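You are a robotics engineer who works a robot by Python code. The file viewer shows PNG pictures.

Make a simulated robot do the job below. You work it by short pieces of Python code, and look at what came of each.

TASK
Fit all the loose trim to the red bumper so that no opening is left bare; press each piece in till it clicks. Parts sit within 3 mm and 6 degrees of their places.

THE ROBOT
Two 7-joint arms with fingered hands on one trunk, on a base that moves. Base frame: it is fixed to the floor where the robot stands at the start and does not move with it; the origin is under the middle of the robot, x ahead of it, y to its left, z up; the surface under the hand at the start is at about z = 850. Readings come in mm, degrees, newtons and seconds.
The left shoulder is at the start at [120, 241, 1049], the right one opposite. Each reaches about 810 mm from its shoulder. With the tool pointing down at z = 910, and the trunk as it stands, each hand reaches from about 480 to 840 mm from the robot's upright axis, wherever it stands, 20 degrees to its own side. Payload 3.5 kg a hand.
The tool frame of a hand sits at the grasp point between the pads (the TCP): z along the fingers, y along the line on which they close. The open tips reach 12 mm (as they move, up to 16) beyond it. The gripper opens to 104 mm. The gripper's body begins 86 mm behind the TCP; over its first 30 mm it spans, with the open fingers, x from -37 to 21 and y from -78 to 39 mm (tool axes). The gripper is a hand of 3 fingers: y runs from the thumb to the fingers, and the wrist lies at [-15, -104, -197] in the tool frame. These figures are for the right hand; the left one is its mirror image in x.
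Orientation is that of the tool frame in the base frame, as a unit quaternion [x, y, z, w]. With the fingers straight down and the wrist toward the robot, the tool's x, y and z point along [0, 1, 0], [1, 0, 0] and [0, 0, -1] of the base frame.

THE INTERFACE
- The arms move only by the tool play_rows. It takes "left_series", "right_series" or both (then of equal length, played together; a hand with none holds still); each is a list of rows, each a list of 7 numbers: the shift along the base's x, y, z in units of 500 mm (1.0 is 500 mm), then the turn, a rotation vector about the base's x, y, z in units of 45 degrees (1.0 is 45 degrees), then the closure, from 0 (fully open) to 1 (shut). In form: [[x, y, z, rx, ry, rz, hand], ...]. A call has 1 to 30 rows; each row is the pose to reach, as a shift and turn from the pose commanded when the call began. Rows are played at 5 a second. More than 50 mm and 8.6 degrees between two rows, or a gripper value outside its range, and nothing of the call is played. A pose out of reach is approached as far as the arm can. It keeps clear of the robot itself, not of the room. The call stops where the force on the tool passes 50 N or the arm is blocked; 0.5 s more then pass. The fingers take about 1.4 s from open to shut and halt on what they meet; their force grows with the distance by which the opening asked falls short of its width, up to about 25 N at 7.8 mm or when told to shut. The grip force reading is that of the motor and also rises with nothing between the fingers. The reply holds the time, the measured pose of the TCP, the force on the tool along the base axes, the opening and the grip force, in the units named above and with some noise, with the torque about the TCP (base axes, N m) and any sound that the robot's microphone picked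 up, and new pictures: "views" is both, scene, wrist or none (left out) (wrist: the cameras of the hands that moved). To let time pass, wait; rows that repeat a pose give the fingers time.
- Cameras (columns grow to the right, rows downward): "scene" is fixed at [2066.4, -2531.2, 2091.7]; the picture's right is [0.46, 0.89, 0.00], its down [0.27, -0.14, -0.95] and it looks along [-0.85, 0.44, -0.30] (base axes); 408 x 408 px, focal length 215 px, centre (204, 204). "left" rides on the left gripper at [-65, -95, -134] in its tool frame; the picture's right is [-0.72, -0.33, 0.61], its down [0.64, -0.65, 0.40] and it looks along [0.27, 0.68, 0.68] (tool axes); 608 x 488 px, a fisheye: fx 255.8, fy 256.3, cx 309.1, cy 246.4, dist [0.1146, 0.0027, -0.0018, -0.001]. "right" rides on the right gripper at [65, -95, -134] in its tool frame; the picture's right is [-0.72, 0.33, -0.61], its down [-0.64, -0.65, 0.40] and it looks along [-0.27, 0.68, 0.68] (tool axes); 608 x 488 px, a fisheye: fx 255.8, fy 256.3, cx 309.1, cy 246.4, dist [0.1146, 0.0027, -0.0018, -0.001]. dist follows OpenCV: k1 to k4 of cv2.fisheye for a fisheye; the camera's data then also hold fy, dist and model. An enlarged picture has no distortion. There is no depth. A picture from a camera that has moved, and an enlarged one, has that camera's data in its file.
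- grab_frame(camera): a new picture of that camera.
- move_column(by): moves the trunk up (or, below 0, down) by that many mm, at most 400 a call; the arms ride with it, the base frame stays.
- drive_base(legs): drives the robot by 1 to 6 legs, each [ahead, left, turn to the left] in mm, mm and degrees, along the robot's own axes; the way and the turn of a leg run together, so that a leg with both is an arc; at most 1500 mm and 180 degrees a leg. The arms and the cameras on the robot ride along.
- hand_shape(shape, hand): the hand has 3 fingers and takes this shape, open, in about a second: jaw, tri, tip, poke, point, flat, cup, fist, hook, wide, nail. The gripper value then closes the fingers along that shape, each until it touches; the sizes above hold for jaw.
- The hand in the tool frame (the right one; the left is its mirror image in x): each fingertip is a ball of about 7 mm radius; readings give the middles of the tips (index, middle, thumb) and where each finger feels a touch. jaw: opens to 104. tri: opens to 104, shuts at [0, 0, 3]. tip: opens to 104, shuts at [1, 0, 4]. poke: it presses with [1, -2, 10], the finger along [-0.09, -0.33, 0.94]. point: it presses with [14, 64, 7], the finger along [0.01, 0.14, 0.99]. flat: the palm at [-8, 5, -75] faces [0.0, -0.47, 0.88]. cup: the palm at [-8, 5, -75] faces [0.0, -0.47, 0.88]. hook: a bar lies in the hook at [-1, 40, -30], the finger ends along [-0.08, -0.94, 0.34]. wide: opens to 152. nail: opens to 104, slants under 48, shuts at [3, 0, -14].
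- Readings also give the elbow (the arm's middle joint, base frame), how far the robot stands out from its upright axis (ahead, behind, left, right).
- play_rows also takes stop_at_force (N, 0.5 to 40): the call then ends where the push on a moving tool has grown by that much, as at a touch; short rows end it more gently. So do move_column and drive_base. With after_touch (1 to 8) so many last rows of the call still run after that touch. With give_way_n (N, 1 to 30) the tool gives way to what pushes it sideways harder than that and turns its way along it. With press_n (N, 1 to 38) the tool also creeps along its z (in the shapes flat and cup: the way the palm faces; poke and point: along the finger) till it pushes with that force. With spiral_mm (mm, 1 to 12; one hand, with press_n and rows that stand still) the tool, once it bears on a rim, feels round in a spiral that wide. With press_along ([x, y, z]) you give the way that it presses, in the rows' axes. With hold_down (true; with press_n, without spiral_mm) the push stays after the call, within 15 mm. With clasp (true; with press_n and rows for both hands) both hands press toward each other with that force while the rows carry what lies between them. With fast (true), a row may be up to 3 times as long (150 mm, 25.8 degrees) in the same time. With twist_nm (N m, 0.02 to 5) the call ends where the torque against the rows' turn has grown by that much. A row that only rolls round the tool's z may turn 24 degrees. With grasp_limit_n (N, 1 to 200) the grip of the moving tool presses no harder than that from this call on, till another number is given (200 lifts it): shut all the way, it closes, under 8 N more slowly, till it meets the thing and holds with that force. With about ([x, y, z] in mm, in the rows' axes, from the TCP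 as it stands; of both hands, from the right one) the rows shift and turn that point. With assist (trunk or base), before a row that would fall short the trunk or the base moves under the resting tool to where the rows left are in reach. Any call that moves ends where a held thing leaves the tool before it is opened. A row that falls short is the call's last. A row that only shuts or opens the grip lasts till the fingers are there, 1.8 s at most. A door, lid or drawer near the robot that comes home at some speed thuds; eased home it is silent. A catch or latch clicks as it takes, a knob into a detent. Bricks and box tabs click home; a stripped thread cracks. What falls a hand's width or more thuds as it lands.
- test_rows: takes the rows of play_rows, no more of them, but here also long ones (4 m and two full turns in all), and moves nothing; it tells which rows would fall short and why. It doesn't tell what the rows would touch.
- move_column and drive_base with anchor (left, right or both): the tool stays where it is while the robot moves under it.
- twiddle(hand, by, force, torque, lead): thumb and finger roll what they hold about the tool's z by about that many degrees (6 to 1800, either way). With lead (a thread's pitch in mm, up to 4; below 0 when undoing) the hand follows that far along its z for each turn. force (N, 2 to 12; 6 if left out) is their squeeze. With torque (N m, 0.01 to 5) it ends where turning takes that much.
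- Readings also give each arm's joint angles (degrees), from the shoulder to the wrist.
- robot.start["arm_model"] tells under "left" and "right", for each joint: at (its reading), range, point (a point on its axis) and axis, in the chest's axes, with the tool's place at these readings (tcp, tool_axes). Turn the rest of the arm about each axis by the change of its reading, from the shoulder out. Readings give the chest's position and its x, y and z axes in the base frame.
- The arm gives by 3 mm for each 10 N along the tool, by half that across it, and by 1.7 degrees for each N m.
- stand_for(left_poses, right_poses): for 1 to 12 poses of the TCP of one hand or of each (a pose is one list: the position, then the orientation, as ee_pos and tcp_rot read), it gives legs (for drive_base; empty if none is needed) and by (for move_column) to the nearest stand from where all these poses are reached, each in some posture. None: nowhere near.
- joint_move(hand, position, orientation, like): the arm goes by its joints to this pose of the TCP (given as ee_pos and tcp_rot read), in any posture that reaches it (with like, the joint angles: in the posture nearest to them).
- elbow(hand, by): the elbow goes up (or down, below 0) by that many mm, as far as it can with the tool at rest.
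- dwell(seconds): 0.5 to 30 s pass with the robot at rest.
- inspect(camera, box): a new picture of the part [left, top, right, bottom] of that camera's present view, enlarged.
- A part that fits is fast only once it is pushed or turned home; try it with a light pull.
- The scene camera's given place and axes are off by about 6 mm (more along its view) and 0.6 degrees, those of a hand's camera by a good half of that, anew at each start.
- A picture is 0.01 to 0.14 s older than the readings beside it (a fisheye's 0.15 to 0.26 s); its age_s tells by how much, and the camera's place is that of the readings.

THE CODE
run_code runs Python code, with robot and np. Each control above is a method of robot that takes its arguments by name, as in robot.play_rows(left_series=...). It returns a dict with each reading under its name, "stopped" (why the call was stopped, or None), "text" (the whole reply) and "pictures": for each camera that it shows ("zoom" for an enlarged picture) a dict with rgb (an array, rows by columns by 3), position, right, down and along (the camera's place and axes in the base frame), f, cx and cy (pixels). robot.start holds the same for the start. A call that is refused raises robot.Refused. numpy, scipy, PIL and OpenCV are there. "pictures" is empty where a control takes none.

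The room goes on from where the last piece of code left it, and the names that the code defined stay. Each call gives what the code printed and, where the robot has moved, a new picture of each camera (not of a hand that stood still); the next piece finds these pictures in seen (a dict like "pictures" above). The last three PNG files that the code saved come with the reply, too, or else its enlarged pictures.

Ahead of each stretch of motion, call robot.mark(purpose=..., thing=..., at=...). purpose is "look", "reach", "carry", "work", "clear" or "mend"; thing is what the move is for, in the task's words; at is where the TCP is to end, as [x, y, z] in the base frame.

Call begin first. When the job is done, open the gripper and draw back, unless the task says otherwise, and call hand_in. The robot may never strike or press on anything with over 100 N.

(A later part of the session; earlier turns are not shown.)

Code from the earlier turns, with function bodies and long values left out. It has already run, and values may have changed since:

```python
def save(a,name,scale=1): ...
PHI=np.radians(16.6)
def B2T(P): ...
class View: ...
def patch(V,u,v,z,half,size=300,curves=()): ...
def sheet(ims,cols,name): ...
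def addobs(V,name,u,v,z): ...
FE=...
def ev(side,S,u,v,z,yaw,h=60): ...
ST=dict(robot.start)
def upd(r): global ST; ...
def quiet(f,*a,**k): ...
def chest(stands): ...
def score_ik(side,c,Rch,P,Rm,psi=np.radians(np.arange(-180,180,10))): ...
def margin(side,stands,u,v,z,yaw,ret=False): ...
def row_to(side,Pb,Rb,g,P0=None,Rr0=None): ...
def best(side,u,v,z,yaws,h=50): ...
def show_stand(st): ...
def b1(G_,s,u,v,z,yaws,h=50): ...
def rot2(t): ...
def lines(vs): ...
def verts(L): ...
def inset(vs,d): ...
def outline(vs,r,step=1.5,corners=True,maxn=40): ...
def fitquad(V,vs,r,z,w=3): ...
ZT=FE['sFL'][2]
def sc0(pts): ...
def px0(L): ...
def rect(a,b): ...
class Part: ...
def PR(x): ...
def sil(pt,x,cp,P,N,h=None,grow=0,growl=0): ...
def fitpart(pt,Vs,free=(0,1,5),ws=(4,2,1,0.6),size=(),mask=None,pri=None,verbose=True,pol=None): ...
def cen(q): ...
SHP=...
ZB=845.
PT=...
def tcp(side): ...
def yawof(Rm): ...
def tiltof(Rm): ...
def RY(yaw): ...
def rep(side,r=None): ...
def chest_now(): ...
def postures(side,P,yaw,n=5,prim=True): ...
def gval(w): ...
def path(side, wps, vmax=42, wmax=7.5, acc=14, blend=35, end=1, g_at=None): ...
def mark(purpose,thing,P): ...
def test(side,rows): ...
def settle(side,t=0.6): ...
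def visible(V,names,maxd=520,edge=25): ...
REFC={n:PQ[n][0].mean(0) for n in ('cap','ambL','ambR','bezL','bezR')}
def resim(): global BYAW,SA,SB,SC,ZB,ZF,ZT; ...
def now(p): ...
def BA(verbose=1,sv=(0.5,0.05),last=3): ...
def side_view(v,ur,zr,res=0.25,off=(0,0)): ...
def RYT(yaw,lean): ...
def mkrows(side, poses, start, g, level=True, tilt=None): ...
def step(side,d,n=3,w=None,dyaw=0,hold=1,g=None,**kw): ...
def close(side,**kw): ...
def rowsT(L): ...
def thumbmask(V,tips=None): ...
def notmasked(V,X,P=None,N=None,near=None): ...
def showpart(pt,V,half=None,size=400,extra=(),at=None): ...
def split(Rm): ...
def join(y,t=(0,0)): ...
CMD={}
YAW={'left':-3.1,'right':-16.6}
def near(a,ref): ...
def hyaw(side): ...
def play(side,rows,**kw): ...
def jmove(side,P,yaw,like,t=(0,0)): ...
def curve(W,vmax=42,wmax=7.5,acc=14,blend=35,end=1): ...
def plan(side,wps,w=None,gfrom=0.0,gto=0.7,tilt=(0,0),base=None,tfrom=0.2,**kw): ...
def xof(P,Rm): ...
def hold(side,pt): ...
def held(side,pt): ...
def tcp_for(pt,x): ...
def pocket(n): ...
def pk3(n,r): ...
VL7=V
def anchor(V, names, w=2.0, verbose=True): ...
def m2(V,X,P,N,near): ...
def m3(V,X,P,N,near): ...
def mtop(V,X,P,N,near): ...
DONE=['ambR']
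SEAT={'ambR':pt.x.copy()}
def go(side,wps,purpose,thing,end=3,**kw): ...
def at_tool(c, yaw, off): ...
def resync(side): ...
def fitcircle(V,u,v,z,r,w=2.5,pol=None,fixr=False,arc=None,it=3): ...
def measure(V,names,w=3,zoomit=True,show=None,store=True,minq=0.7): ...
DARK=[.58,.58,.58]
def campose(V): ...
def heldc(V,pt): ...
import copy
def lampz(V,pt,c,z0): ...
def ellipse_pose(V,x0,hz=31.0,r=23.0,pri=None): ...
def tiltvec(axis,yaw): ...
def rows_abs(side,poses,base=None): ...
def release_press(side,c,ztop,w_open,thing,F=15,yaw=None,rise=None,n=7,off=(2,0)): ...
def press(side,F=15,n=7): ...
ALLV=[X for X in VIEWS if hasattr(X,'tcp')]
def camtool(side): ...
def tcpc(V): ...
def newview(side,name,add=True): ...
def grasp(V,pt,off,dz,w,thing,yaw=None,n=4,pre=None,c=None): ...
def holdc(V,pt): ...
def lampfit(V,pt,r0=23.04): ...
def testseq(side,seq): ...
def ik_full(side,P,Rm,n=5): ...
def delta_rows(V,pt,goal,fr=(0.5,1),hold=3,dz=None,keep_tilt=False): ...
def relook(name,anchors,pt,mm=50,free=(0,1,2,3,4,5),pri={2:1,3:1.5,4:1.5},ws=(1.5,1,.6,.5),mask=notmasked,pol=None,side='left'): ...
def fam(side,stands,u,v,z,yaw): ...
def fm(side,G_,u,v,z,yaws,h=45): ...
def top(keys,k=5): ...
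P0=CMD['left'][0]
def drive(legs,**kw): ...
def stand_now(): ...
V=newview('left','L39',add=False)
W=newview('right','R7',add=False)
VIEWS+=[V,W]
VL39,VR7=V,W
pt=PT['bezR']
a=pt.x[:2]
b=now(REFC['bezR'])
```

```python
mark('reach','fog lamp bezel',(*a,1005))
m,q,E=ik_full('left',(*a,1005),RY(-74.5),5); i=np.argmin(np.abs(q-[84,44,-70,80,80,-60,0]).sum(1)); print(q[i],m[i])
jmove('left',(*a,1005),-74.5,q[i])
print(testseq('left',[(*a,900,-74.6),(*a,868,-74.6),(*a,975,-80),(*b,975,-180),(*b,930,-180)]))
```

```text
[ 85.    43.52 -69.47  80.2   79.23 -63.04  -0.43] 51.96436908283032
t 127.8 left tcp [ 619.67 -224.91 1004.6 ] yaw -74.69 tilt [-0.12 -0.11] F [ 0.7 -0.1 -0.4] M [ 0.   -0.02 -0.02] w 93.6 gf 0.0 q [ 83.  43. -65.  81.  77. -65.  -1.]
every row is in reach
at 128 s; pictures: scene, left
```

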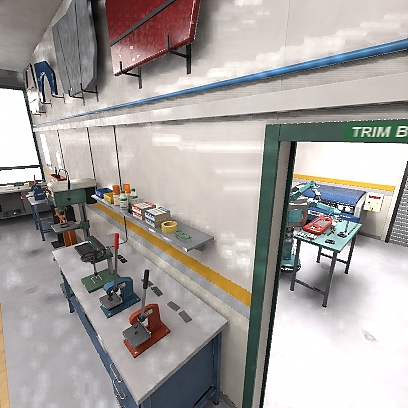

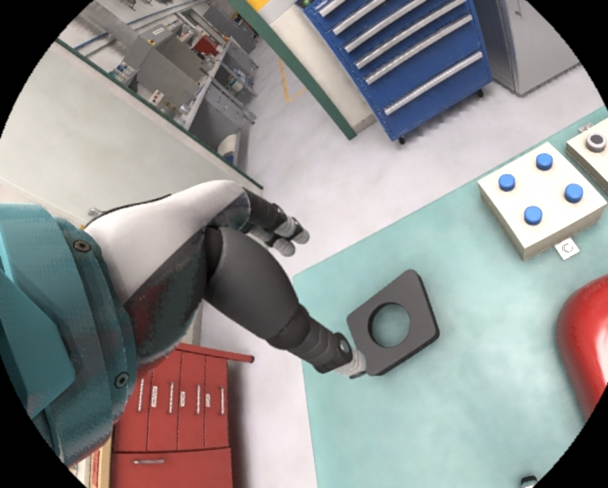

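```python
go('left',[(*a,898,-74.5)],'reach','fog lamp bezel',end=4,acc=12)
V=newview('left','L40'); V.zoom((*a,862),75); anchor(V,['hB2']+[n for n in ['se0','se1'] if n in visible(V,FE)])
fitpart(pt,[V],ws=(3,1.5,.6),mask=notmasked,pol=DARK); x1=pt.x.copy(); print(tcpc(V)[0])
q_=copy.deepcopy(pt); fitpart(q_,[V,VR7,VL7],size=('h','grow'),ws=(1,.6),mask=notmasked,pol=DARK)
save(showpart(pt,V,size=600),'a.png')
```

```text
t 129.9 left tcp [ 620.38 -226.37  896.3 ] yaw -74.69 tilt [-0.11  0.12] F [ 0.45 -0.24  0.3 ] M [-0.01  0.    0.04] w 93.6 gf 0.1 q [ 72.  41. -68.  76.  73. -52.  -4.]
    left_mean force: [0.13, 0.24, 0.05] | left joints allow a turn about the tool's z of: [50.0, -130.0]
    err [-0.18 -0.37 -1.7 ]
anchor ['hB2'] dv [-0.82  0.03  0.07 -0.   -0.02  0.  ] max res 0.2
bezR [ 620.53 -225.86  850.23    0.      0.    105.59] h 22.36 grow 0.00 0.00 inl 151/247 med 0.01
[ 621.58 -225.21  896.88]
bezR [ 620.32 -226.15  850.23    0.      0.    105.54] h 22.20 grow -0.00 0.00 inl 460/741 med 0.08
at 130 s; pictures: scene, left, a.png
```

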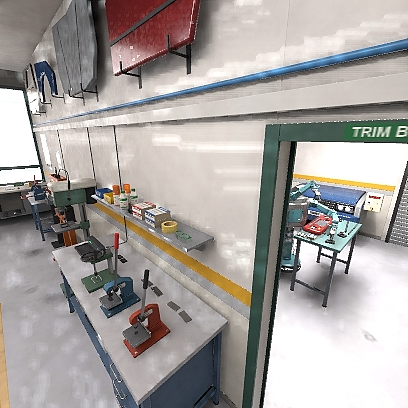

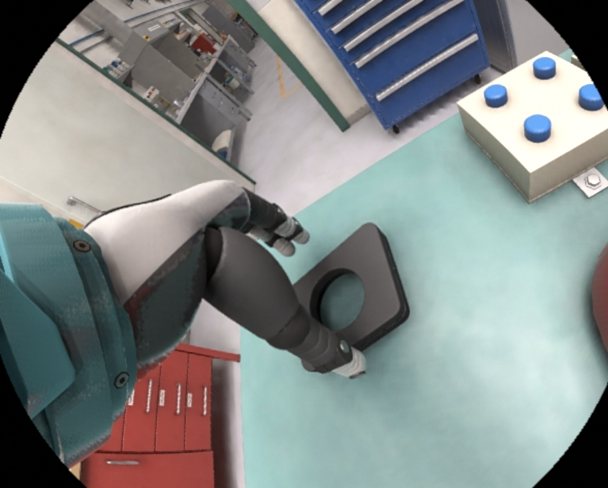

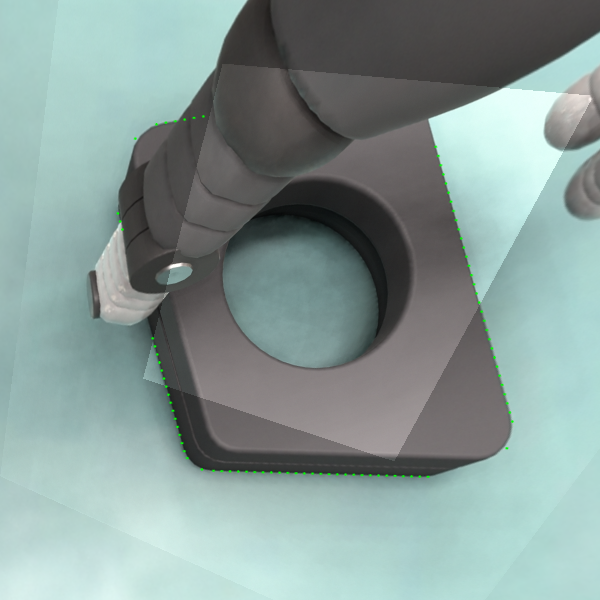

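```python
grasp(V,pt,(1,0),-3.5,70.5,'fog lamp bezel',yaw=pt.x[5]-180)
V=newview('left','L41',add=False); anchor(V,['se0','se1']); V.zoom((*pt.x[:2],862),70)
fitpart(pt,[V],ws=(3,2,1,.6),mask=notmasked,pol=DARK); fitpart(pt,[V],free=(0,1,2,3,4,5),ws=(1,.6),mask=notmasked,pol=DARK); save(showpart(pt,V,size=600),'a.png'); holdc(V,pt)
```

```text
move [ -2.01  -0.93 -27.79]
t 133.1 left tcp [ 618.61 -226.36  869.7 ] yaw -74.69 tilt [-0.11  0.12] F [ 0.33 -0.31 -0.7 ] M [-0.    0.03  0.  ] w 73.2 gf 9.3 q [ 69.  40. -69.  74.  72. -50.  -5.]
    left_mean force: [-0.08, 0.11, -0.03] | left_touch: [[-6.4, 39.3, 3.6], [11.5, 40.4, 3.6], [-0.3, -38.7, 3.5]] | left joints allow a turn about the tool's z of: [50.0, -130.0]
    err [ 0.07  0.56 -0.51]
   tips [[-5.4, 42.7, 4.1], [11.4, 44.4, 4.3], [0.3, -42.8, 3.0]]
no anchors
bezR [ 620.35 -226.52  850.23    0.      0.    105.31] h 22.36 grow 0.00 0.00 inl 149/247 med 0.03
bezR [ 620.38 -226.51  850.23   -0.28   -0.11  105.24] h 22.36 grow 0.00 0.00 inl 148/247 med 0.02
in hand [ 1.39  0.76 19.92] yaw 179.85
at 133 s; pictures: scene, left, a.png
```

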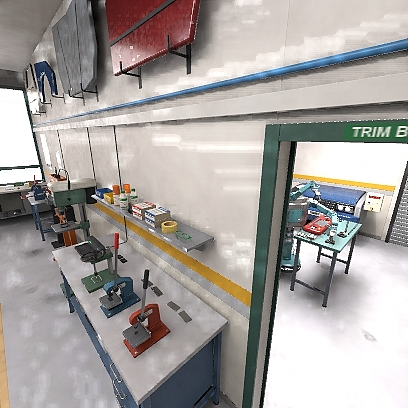

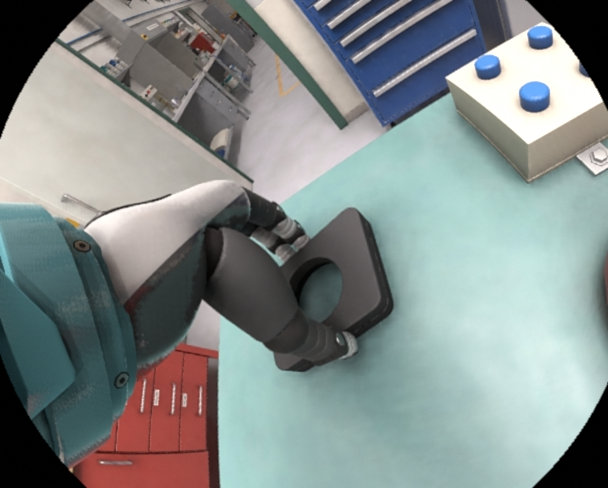

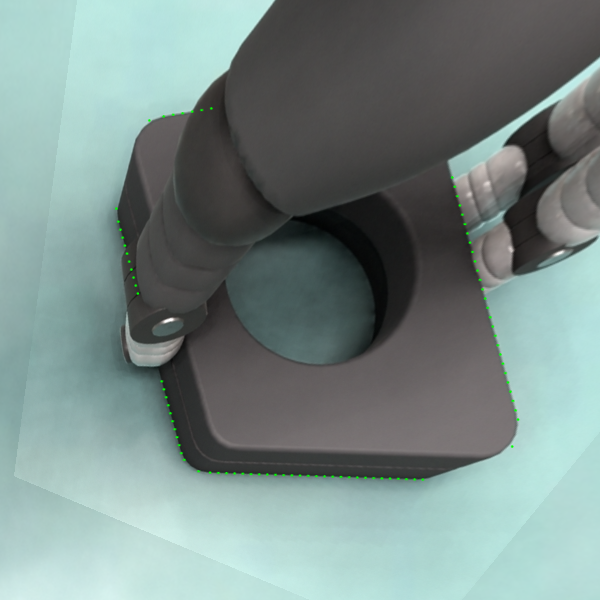

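```python
def carry(side,pt,goal,thing,yaw_near,zc=975,end=4,mid=None,**kw):
    Pg,Rg=tcp_for(pt,goal); yg,tg=split(Rg); yg=near(yg,yaw_near); P0=CMD[side][0]; y0=near(split(CMD[side][1])[0],YAW[side]); s=np.clip((yg-y0)*.05,-4,4); print('to',Pg,yg,tg)
    return go(side,[(P0[0],P0[1],zc,y0+s)]+(mid or [])+[(Pg[0],Pg[1],zc,yg-s),(*Pg,yg)],'carry',thing,tilt=tg,end=end,**kw)
goal=np.r_[now(REFC['bezR']),ZT+9,0,0,BYAW]
carry('left',pt,goal,'fog lamp bezel',-180,zc=980)
V=newview('left','L42',add=False); print(visible(V,FE,edge=5)); anchor(V,[n for n in ['sFR','sNR','c3','se0','se2','se1'] if n in visible(V,FE,edge=5)]); print(heldc(V,pt),goal); V.zoom((*goal[:2],935),75)
fitpart(pt,[V],free=(0,1,2,3,4,5),ws=(3,2,1,.6),mask=notmasked,pri={2:2,3:3,4:3}); save(showpart(pt,V,size=800,extra=[pk3('bezR',8.5)]),'a.png')
```

```text
to [356.87 -71.66 950.98] -179.62569580784967 [-0.14  0.12]
t 138.1 left tcp [355.37 -72.24 949.3 ] yaw -179.51 tilt [0.25 0.05] F [ 0.43  0.39 -0.8 ] M [-0.04 -0.04  0.01] w 73.1 gf 9.8 q [ 68.  51. -65. 118. 111. -90. -74.]
    left_mean force: [0.03, -0.01, -0.45] | left_touch: [[-6.9, 39.7, 4.1], [11.0, 40.0, 3.9], [0.7, -38.2, 3.9]] | left joints allow a turn about the tool's z of: [140.0, -70.0]
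    err [-1.49 -0.58 -1.68]
['sFR', 'sNR', 'c2', 'c3', 'lR', 'se0', 'se1', 'se2', 'se3']
anchor ['sFR', 'sNR', 'se0', 'se2', 'se1'] dv [ 0.93 -0.76 -0.51 -0.03  0.04 -0.12] max res 0.6
[355.99 -72.59 929.78   0.08   0.11   0.31] [356.16 -73.   931.06   0.     0.     0.22]
bezR [357.33 -70.21 931.47  -1.3   -2.03   0.91] h 22.36 grow 0.00 0.00 inl 124/247 med 0.05
at 138 s; pictures: scene, left, a.png
```

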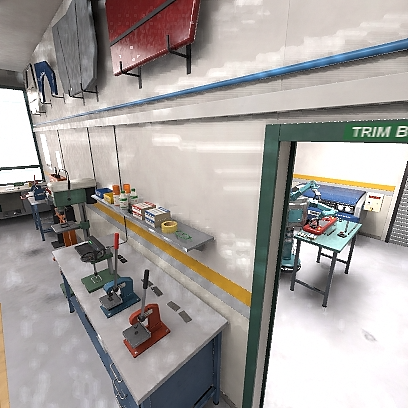

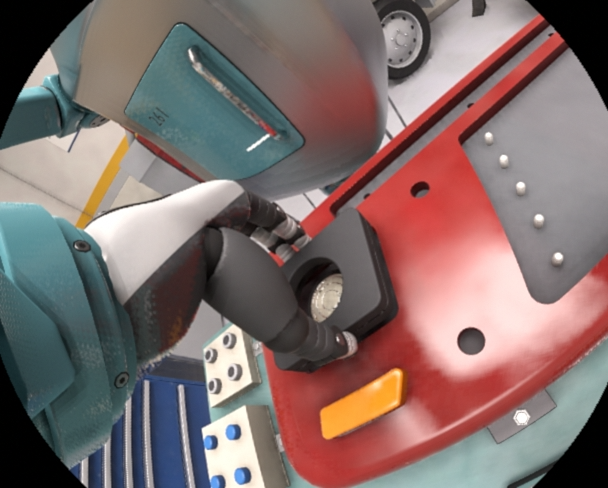

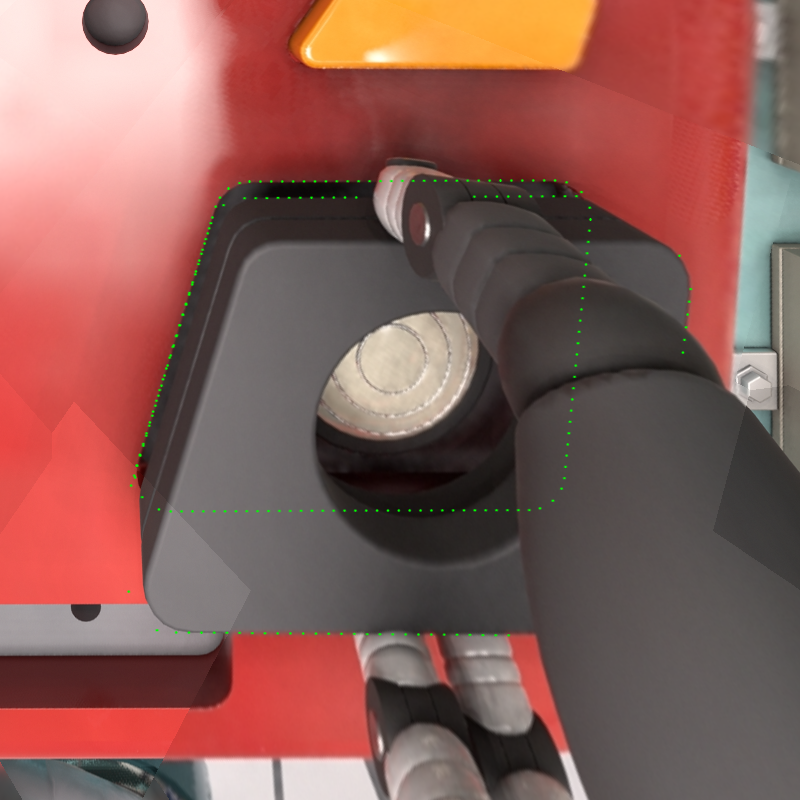

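```python
def mfar(V,X,P,N,near): return notmasked(V,X)&~near
def holechk(V,pt):
    hc=pt.x[:3]+PR(pt.x)@np.array([0,-2.04 if pt.name=='bezR' else 2.04,21.3]); c=fitcircle(V,*hc,24.85,w=1.5); print('  hole',np.round(c,2),'d',np.array(c[:2])-hc[:2])
heldc(V,pt); holechk(V,pt); fitpart(pt,[V],ws=(1.5,.8,.5),mask=mfar); holechk(V,pt); a1=showpart(pt,V,size=750,extra=[pk3('bezR',8.5)]); x1=pt.x.copy()
fitpart(pt,[V],free=(0,1,2,3,4,5),ws=(.8,.6,.5),mask=notmasked,pri={2:2,3:2,4:2}); holechk(V,pt)
def boost(im): return (255*np.clip(im/255.*1.5,0,1)**0.7).astype(np.uint8)
save(np.hstack([boost(a1),boost(showpart(pt,V,size=750))]),'a.png')
```

```text
hole [355.65 -74.6   24.87   0.07   0.92] d [-0.39  0.06]
bezR [356.31 -72.54 929.78   0.08   0.11  -0.39] h 22.36 grow 0.00 0.00 inl 56/247 med 0.03
  hole [355.65 -74.6   24.87   0.07   0.89] d [-0.69  0.01]
bezR [355.89 -72.81 929.43  -0.56  -0.08   0.27] h 22.36 grow 0.00 0.00 inl 135/247 med 0.04
  hole [355.41 -74.76  24.93   0.08   0.92] d [-0.46 -0.12]
at 138 s; pictures: a.png
```

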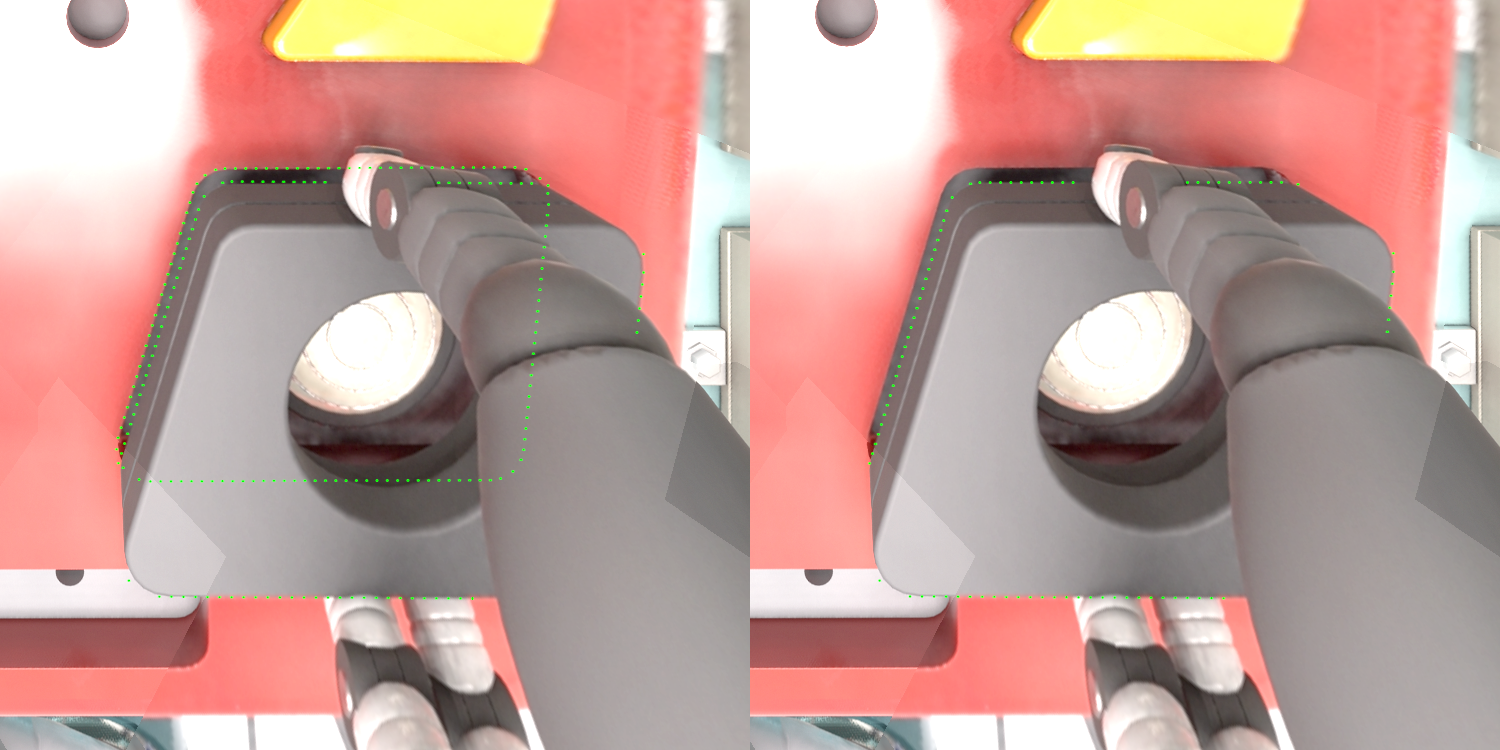

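```python
def insert(V,pt,goal,anchors,depth,thing,zrim,mm=70,F=5,tol=1.3,free=(0,1,2,3,4,5),mask=notmasked,ws=(.8,.6,.5),pol=None,keep_tilt=False,gap=1.5):
    side=V.cam; holdc(V,pt); g=np.array(goal,float); g[2]=zrim+gap; mark('carry',thing,tcpc(V)[0]+g[:3]-pt.x[:3]-[0,0,depth+gap])
    play(side,delta_rows(V,pt,g,hold=4,keep_tilt=keep_tilt))
    V=relook(V.name+'b',anchors,pt,mm,free=free,pri={2:.7,3:.7,4:.7},ws=ws,mask=mask,pol=pol,side=side); e=g-pt.x; e[5]=near(e[5],0); print('   off',e)
    if np.abs(e[:2]).max()>tol or abs(e[5])>1.2: print('not inserted'); return V,None
    holdc(V,pt); g[2]=pt.x[2]; tot=pt.x[2]-zrim+depth; dz=list(np.linspace(0,tot,int(np.ceil(tot/2.6))+1)[1:])
    r=play(side,delta_rows(V,pt,g,fr=(1,),dz=dz,hold=3,keep_tilt=True),stop_at_force=F)
    V=relook(V.name+'c',anchors,pt,mm,free=None,side=side); return V,r
V,r=insert(V,pt,goal,['sFR','sNR','se0'],7,'fog lamp bezel',ZT)
fitpart(pt,[V],free=(0,1,2,3,4,5),ws=(1.5,.8,.5),mask=mtop,pri={0:.5,1:.5,2:2,3:2,4:2,5:.5}); holechk(V,pt)
save(boost(showpart(pt,V,size=750,extra=[pk3('bezR',8.5)])),'a.png')
```

```text
in hand [ 1.56  0.8  20.24] yaw 179.80
   delta [ 0.3  -0.39 -5.86] [ 0.56  0.08 -0.05]
t 139.6 left tcp [357.59 -72.17 944.4 ] yaw -179.93 tilt [0.66 0.07] F [ 0.7 -0.1 -0.2] M [-0.01 -0.03 -0.01] w 73.6 gf 11.0 q [ 68.  51. -66. 118. 110. -91. -75.]
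    left_mean force: [0.13, -0.03, -0.71] | left_touch: [[-6.4, 39.8, 3.5], [11.2, 40.3, 3.6], [0.9, -38.1, 2.7]] | left joints allow a turn about the tool's z of: [140.0, -70.0]
    err [ 0.42 -0.12 -0.72]
anchor ['sFR', 'sNR', 'se0'] dv [ 0.72 -0.75 -0.99 -0.   -0.03  0.07] max res 0.9
pred [357.62 -72.44 923.82  -0.01  -0.11  -0.16]
bezR [358.59 -72.41 924.22  -0.09   0.56  -0.13] h 22.36 grow 0.00 0.00 inl 140/247 med 0.04
   off [-2.43 -0.59 -0.66  0.09 -0.56  0.35]
not inserted
bezR [358.58 -72.49 924.18  -0.17   0.79  -0.11] h 22.36 grow 0.00 0.00 inl 57/247 med 0.04
  hole [357.61 -74.32  24.75   0.06   0.89] d [-1.26  0.15]
at 140 s; pictures: scene, left, a.png
```

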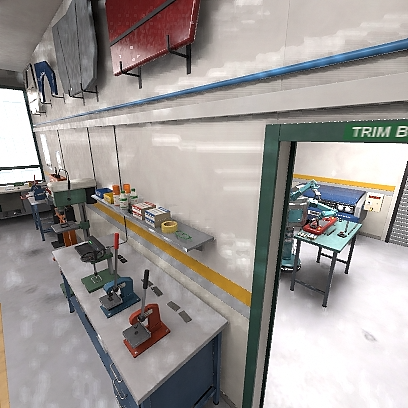

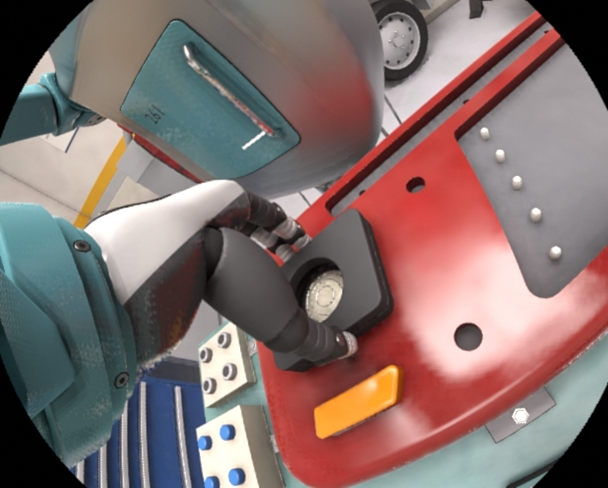

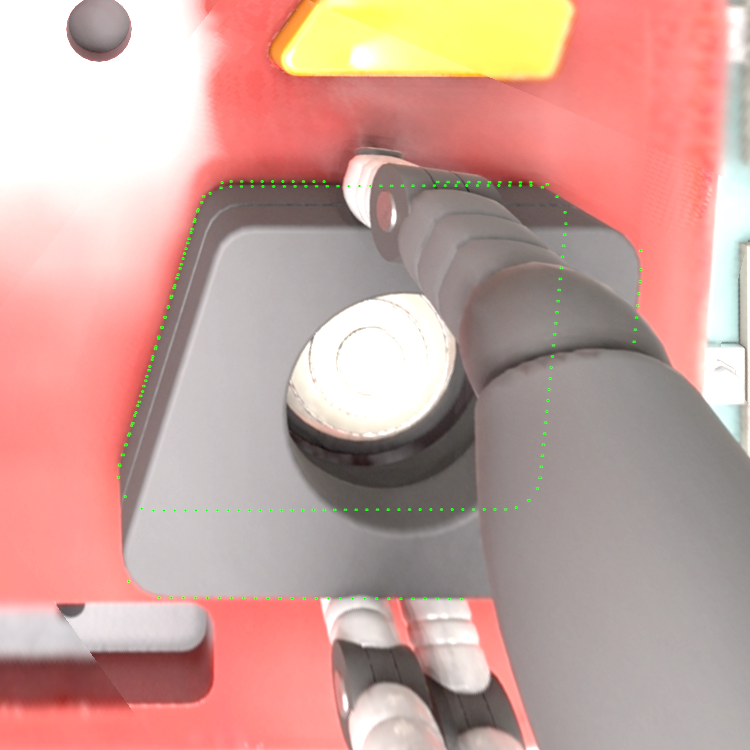

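```python
heldc(V,pt); pt.x[0]+=0.3
V,r=insert(V,pt,goal,['sFR','sNR','se0'],7,'fog lamp bezel',ZT,free=(0,1),mask=mfar,gap=1.3)
holechk(V,pt); fitpart(pt,[V],free=(0,1,2,3,4,5),ws=(1.5,.8,.5),mask=mtop,pri={0:.5,1:.5,2:2,3:2,4:2,5:.5}); holechk(V,pt)
save(boost(showpart(pt,V,size=750,extra=[pk3('bezR',8.5)])),'a.png')
```

```text
in hand [ 1.51  0.46 20.26] yaw 179.79
   delta [-1.73 -0.56 -0.46] [0.01 0.11 0.38]
t 141.3 left tcp [355.47 -73.31 944.7 ] yaw -179.45 tilt [0.76 0.14] F [-0.15 -0.16 -0.1 ] M [0.01 0.05 0.  ] w 72.4 gf 5.3 q [ 68.  51. -66. 118. 110. -90. -74.]
    left_mean force: [-0.02, -0.29, -0.6] | left_touch: [[-6.6, 40.5, 3.9], [10.5, 40.3, 3.7], [-0.1, -38.4, 2.7]] | left joints allow a turn about the tool's z of: [140.0, -70.0]
    err [ 0.04 -0.7   0.04]
anchor ['sFR', 'sNR', 'se0'] dv [ 0.49 -0.51 -0.52  0.    0.01 -0.01] max res 0.1
pred [355.74 -73.14 924.42  -0.07  -0.11   0.34]
bezR [354.79 -72.64 924.42  -0.07  -0.11   0.34] h 22.36 grow 0.00 0.00 inl 37/247 med 0.17
   off [ 1.37 -0.36 -1.06  0.07  0.11 -0.12]
not inserted
  hole [354.82 -75.74  25.02   0.12   0.72] d [ 0.05 -1.08]
bezR [354.88 -72.79 924.39   0.85  -0.72   0.41] h 22.36 grow 0.00 0.00 inl 61/247 med 0.03
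  hole [354.78 -75.84  25.07   0.11   0.72] d [ 0.16 -0.69]
at 141 s; pictures: scene, a.png
```

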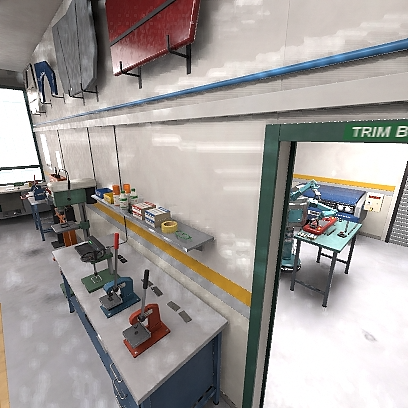

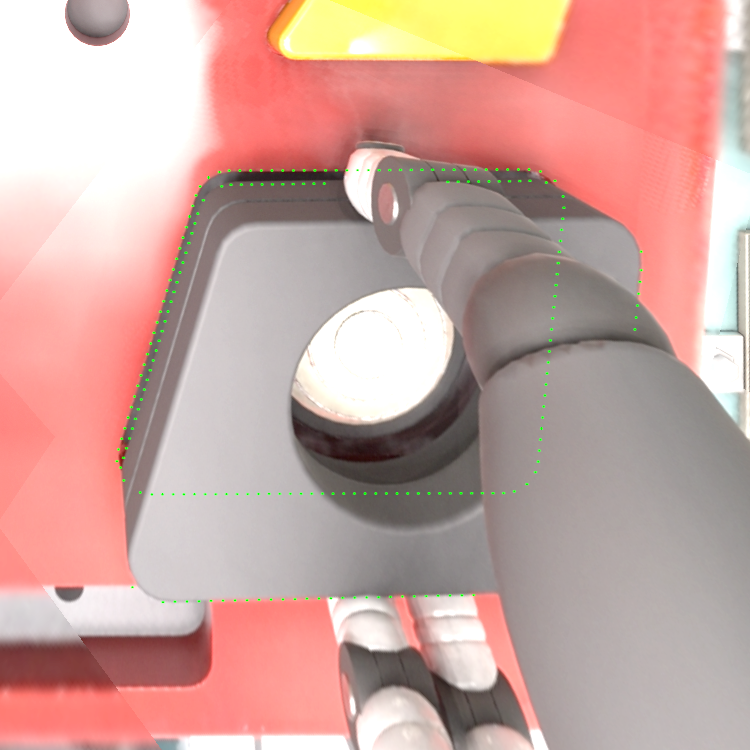

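```python
def bez_out(s):
    P,N=outline(s.vs,s.r,1.2,maxn=70)[:2]; a=np.radians(np.arange(0,360,4)); n=np.c_[np.cos(a),np.sin(a)]
    return np.vstack([P,np.array([0,-2.04 if s.name=='bezR' else 2.04])+n*s.rh]),np.vstack([N,-n])
import types
for n in ('bezL','bezR'): PT[n].rh=24.5; PT[n].out=types.MethodType(bez_out,PT[n])
def ishole(P): return np.hypot(P[:,0],np.abs(P[:,1]))<28
def mbez(V,X,P,N,near): return notmasked(V,X)&~(ishole(P)&near)&(near|(X[:,2]>ZT+1))
def mbeztop(V,X,P,N,near): return notmasked(V,X)&~near
V40=[X for X in ALLV if X.name=='L40'][0]; V41=[X for X in ALLV if X.name=='L41'][0]
q_=copy.copy(pt); q_.out=types.MethodType(bez_out,q_)
for rh in (24.2,24.5,24.8):
    q_.rh=rh; q_.x=np.array([620.53,-225.86,850.23,0,0,105.59]); fitpart(q_,[V40],free=(0,1,2,3,4,5),ws=(.8,.5),mask=lambda V,X,P,N,near:notmasked(V,X)&~(ishole(P)&near))
x0=pt.x.copy()
for st in ([355,-73,924.4,0,0,1.2],[355,-73,923,-1,0,1.2],[355,-73,925,1,1,0.3]):
    pt.x=np.array(st,float); fitpart(pt,[V],free=(0,1,2,3,4,5),ws=(2,1.2,.8,.5),mask=mbeztop)
save(np.hstack([boost(showpart(pt,V,size=800)),boost(patch(V,pt.x[0],pt.x[1],935,85,800))]),'a.png'); print(ST['left_fingertips'])
save(side_view(-75,(290,430),(890,990),res=0.15,off=(-14,-15)),'b.png')
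```

```text
bezR [ 620.65 -226.2   849.66   -0.76   -0.09  105.47] h 22.36 grow 0.00 0.00 inl 171/337 med 0.03
bezR [ 620.53 -225.88  850.2    -0.12   -0.03  105.57] h 22.36 grow 0.00 0.00 inl 178/337 med 0.01
bezR [ 620.43 -225.66  850.59    0.38    0.14  105.6 ] h 22.36 grow 0.00 0.00 inl 170/337 med 0.01
bezR [355.12 -73.44 924.31   0.1    0.19   1.25] h 22.36 grow 0.00 0.00 inl 85/337 med 0.03
bezR [355.09 -73.45 924.28   0.09   0.19   1.25] h 22.36 grow 0.00 0.00 inl 85/337 med 0.03
bezR [355.13 -73.43 924.32   0.12   0.19   1.23] h 22.36 grow 0.00 0.00 inl 85/337 med 0.03
[[-6.3, 45.1, 3.7], [11.4, 44.4, 4.3], [0.3, -43.5, 3.1]]
at 141 s; pictures: a.png, b.png
```

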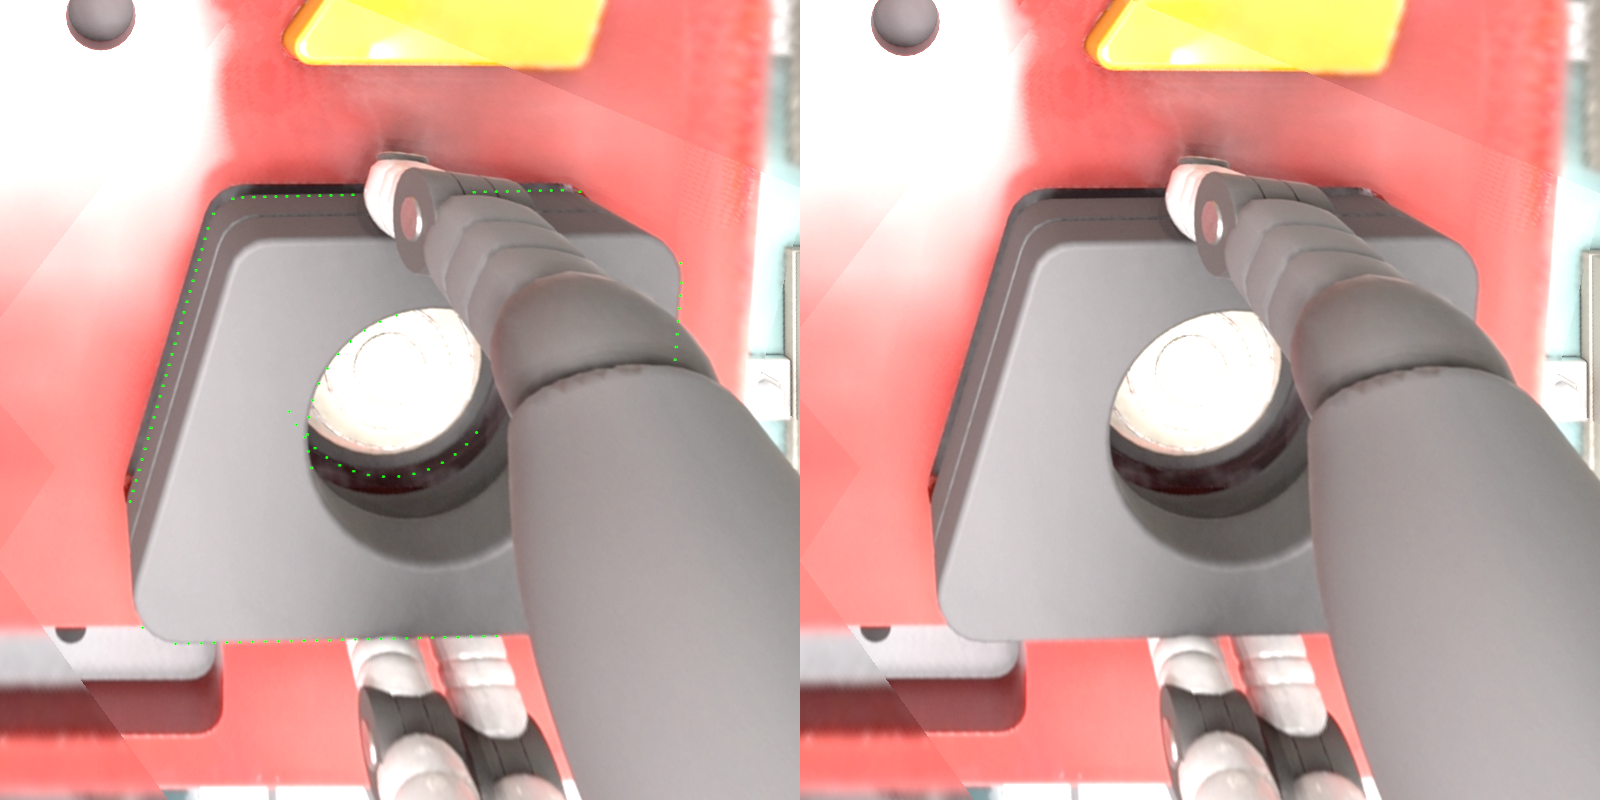

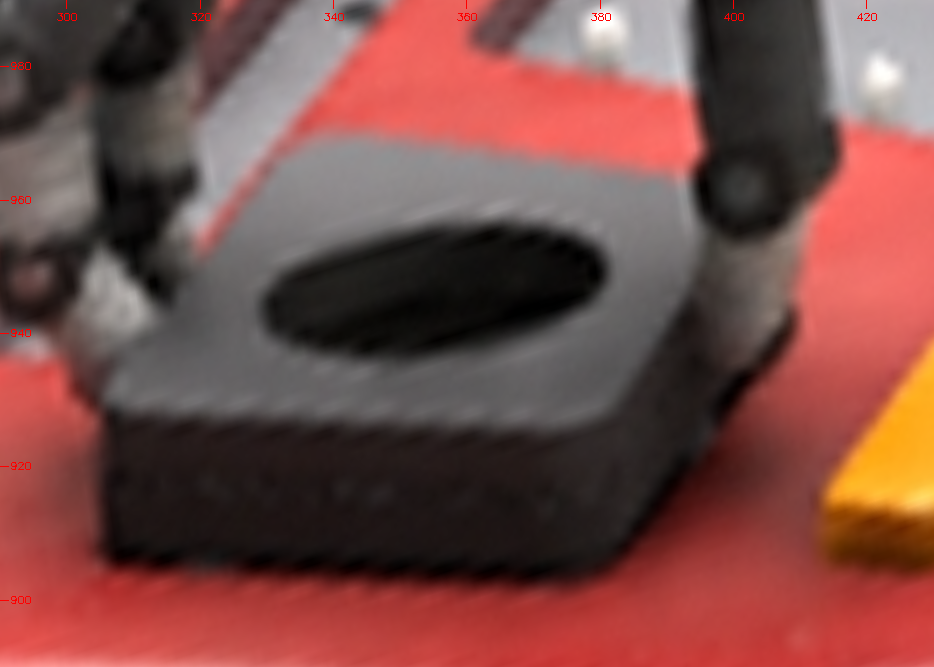

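```python
V,r=insert(V,pt,goal,['sFR','sNR','se0'],7,'fog lamp bezel',ZT,free=(0,1,5),mask=mbeztop,gap=1.6,ws=(1.5,.8,.5))
fitpart(pt,[V],free=(0,1,2,3,4,5),ws=(1.5,.8,.5),mask=mbeztop)
save(boost(showpart(pt,V,size=750,extra=[pk3('bezR',8.5)])),'a.png')
```

```text
in hand [ 1.73  1.04 20.35] yaw -179.32
   delta [ 0.99  0.45 -0.66] [-0.12 -0.19 -1.01]
t 142.6 left tcp [355.19 -71.45 945.  ] yaw 179.66 tilt [ 0.64 -0.1 ] F [ 0.15  0.16 -0.5 ] M [-0.02 -0.01 -0.04] w 73.7 gf 9.8 q [ 68.  51. -66. 118. 110. -91. -75.]
    left_mean force: [-0.07, 0.0, -0.46] | left_touch: [[-6.1, 40.2, 4.1], [11.4, 40.5, 3.9], [-1.0, -38.2, 3.0]] | left joints allow a turn about the tool's z of: [140.0, -70.0]
    err [-1.23  0.71  0.99]
anchor ['sFR', 'sNR'] dv [-1.04 -0.79 -1.78  0.05  0.    0.01] max res 0.9
pred [355.9  -72.61 923.65   0.23   0.16   0.5 ]
bezR [356.39 -72.65 923.65   0.23   0.16  -0.13] h 22.36 grow 0.00 0.00 inl 78/337 med 0.03
   off [-0.23 -0.35  0.01 -0.23 -0.16  0.35]
in hand [ 1.76  0.48 20.4 ] yaw -179.95
   delta [-0.24 -0.35  0.  ] [ 0.   -0.    0.35]
t 144.4 left tcp [356.71 -73.36 935.2 ] yaw 179.66 tilt [ 0.64 -0.1 ] F [-0.11  0.34  0.7 ] M [ 0.02 -0.01 -0.02] w 74.5 gf 11.9 q [ 67.  50. -66. 117. 109. -90. -76.]
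    left_mean force: [-0.82, 0.75, -0.47] | left_touch: [[-6.7, 40.0, 4.3], [10.7, 40.2, 3.6], [-0.6, -38.3, 3.5]] | left joints allow a turn about the tool's z of: [140.0, -70.0]
    err [ 0.52 -0.86 -0.22]
anchor ['sFR', 'sNR', 'se0'] dv [-0.24 -1.03 -1.22  0.04 -0.01  0.03] max res 0.4
pred [356.31 -74.46 914.94   0.12   0.18  -0.18]
bezR [355.93 -73.79 914.48  -0.64   0.18   0.85] h 22.36 grow 0.00 0.00 inl 83/337 med 0.03
at 144 s; pictures: scene, left, a.png
```

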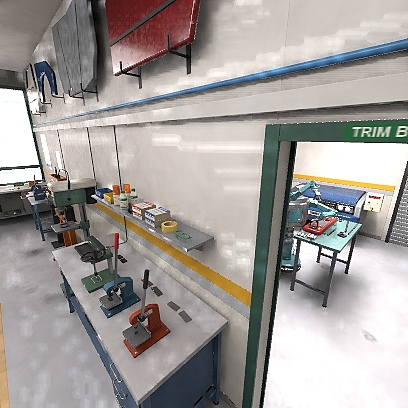

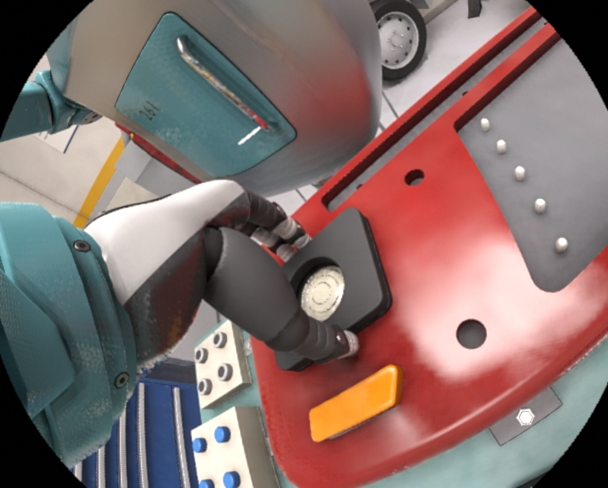

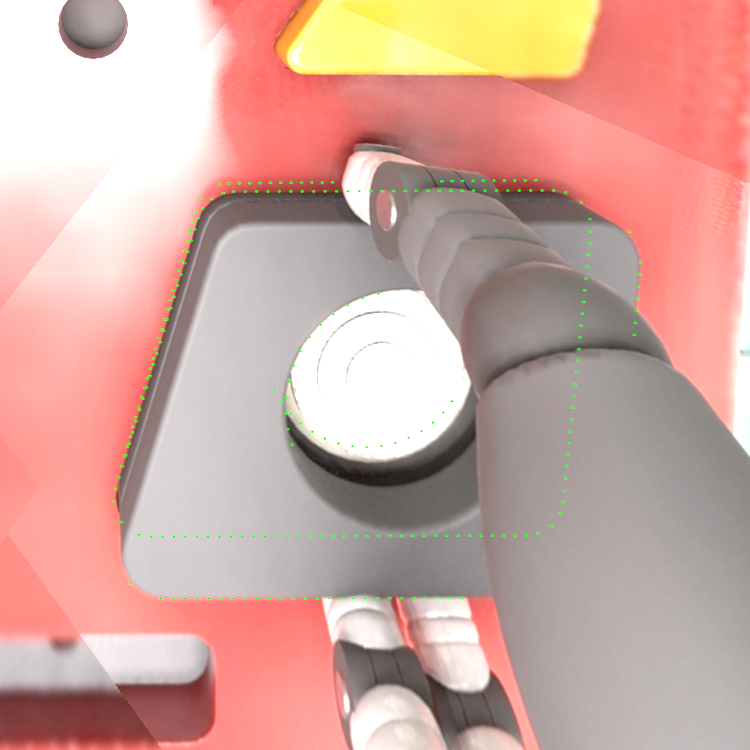

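```python
def release_press_w(side,c,ztop,w_open,w_press,thing,F=15,n=8,off=(0,0)):
    P0=CMD[side][0]; y=near(split(CMD[side][1])[0],YAW[side]); cc=at_tool(c,y,off); zc=ztop+16.5
    mark('work',thing,(*cc,ztop+8))
    up=plan(side,[(cc[0],cc[1],zc,y)],acc=8,blend=5,end=0,tfrom=0.4)
    for r_ in up: r_[6]=gval(w_open)
    play(side,[[0,0,0,0,0,0,gval(w_open)]]+up+[up[-1][:6]+[gval(w_press)]]*2); print('   tips',ST[side+'_fingertips'])
    r=play(side,[[0,0,0,0,0,0,gval(w_press)]]*n,press_n=F); print('   tips',ST[side+'_fingertips']); return r
r=release_press_w('left',goal[:2]+[0,-1],937,85,47,'fog lamp bezel',F=20,n=9)
V=newview('left','L43',add=False); anchor(V,['sFR','sNR','se0']); V.zoom((*goal[:2],930),70); pt.x=np.r_[goal[:2],ZF,0,0,BYAW]
fitpart(pt,[V],free=(0,1,2,3,4,5),ws=(2.5,1.5,.8,.5),mask=mbeztop,pri={0:.5,1:.5,5:.5}); print(ZF); save(boost(showpart(pt,V,size=700)),'a.png')
```

```text
t 147.9 left tcp [355.24 -75.12 952.6 ] yaw 179.82 tilt [-0. -0.] F [-0.16 -0.89  0.6 ] M [ 0.04 -0.    0.  ] w 46.4 gf 0.1 q [ 69.  51. -66. 118. 111. -90. -75.]
    left_mean force: [-0.27, 0.16, -0.19] | left joints allow a turn about the tool's z of: [140.0, -70.0]
    err [-0.91 -1.12 -0.9 ]
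   tips [[-5.9, 30.7, 4.4], [11.2, 29.7, 4.3], [0.2, -31.0, 3.1]]
t 149.8 left tcp [355.77 -75.8  943.8 ] yaw 179.82 tilt [-0.07  0.09] F [ 1.71  0.85 20.6 ] M [0.12 0.14 0.01] w 47.0 gf 0.0 q [ 68.  51. -67. 117. 110. -90. -76.]
    left_mean force: [0.79, 0.87, 15.4] | left_touch: [[-9.9, 32.1, 11.4], [7.8, 29.2, 11.7], [-3.9, -36.1, 12.0]] | left joints allow a turn about the tool's z of: [140.0, -70.0] | heard: snap
    err [-0.39 -1.8  -9.7 ]
   tips [[-5.9, 30.7, 4.4], [11.2, 29.7, 4.3], [0.2, -31.9, 3.1]]
anchor ['sFR', 'sNR', 'se0'] dv [ 0.22  0.29 -0.3   0.03  0.01  0.06] max res 0.4
bezR [355.8  -72.88 909.92   0.04  -0.41   0.25] h 22.36 grow 0.00 0.00 inl 65/337 med 0.06
910.0604008143888
at 150 s; pictures: scene, left, a.png
```

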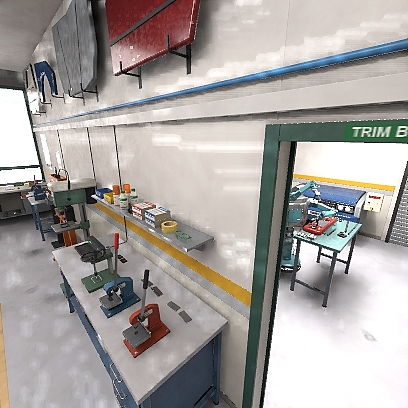

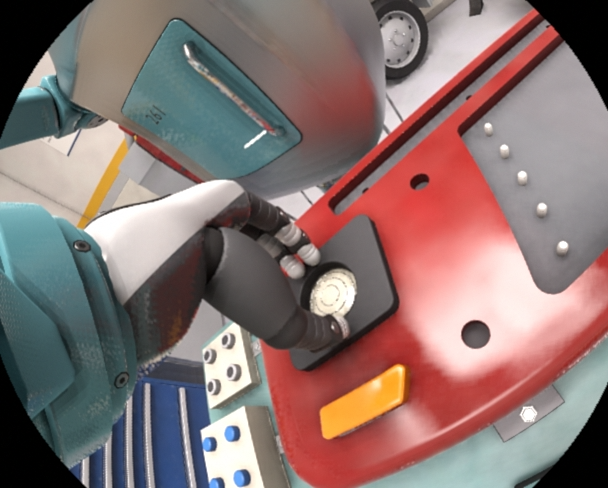

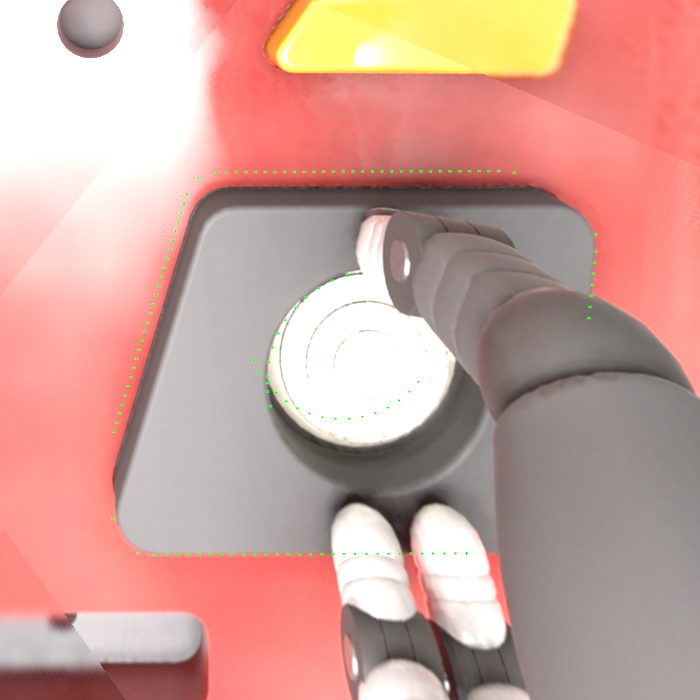

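```python
DONE.append('bezR'); SEAT['bezR']=pt.x.copy()
pt=PT['bezL']; a=pt.x[:2].copy(); b=now(REFC['bezL']); P0=CMD['left'][0]; YAW['left']=near(YAW['left'],-180); ya=pt.x[5]
base=[(*P0[:2],975,-178),(*a,960,ya),(*a,868,ya),(*a,980,ya+3)]
print(testseq('left',base))
for mid in ([],[(560,330,985,-50)],[(520,420,985,-60)],[(450,470,985,-70)]):
    print(mid,testseq('left',base+mid+[(*b,978,-3),(*b,932,0),(*b,955,0)]))
```

```text
every row is in reach
[] left hand would fall short: row 5, 6, 7 (row 5: joint 2 at its end (1 is at the shoulder); short by 189.0 mm and 40.0 degrees; another posture of the arm reaches the last pose; with assist the robot looks for a place from which the rows are in reach)
[(560, 330, 985, -50)] left hand would fall short: row 6, 7, 8 (row 6: joint 2, 5 at its end (1 is at the shoulder); short by 154.0 mm and 30.0 degrees; another posture of the arm reaches the last pose; with assist the robot looks for a place from which the rows are in reach)
[(520, 420, 985, -60)] left hand would fall short: row 6, 7, 8 (row 6: joint 2, 5 at its end (1 is at the shoulder); short by 110.0 mm and 36.0 degrees; another posture of the arm reaches the last pose; with assist the robot looks for a place from which the rows are in reach)
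[(450, 470, 985, -70)] left hand would fall short: row 6, 7, 8 (row 6: joint 2, 5 at its end (1 is at the shoulder); short by 68.0 mm and 48.0 degrees; another posture of the arm reaches the last pose; with assist the robot looks for a place from which the rows are in reach)
at 150 s; pictures: scene
```

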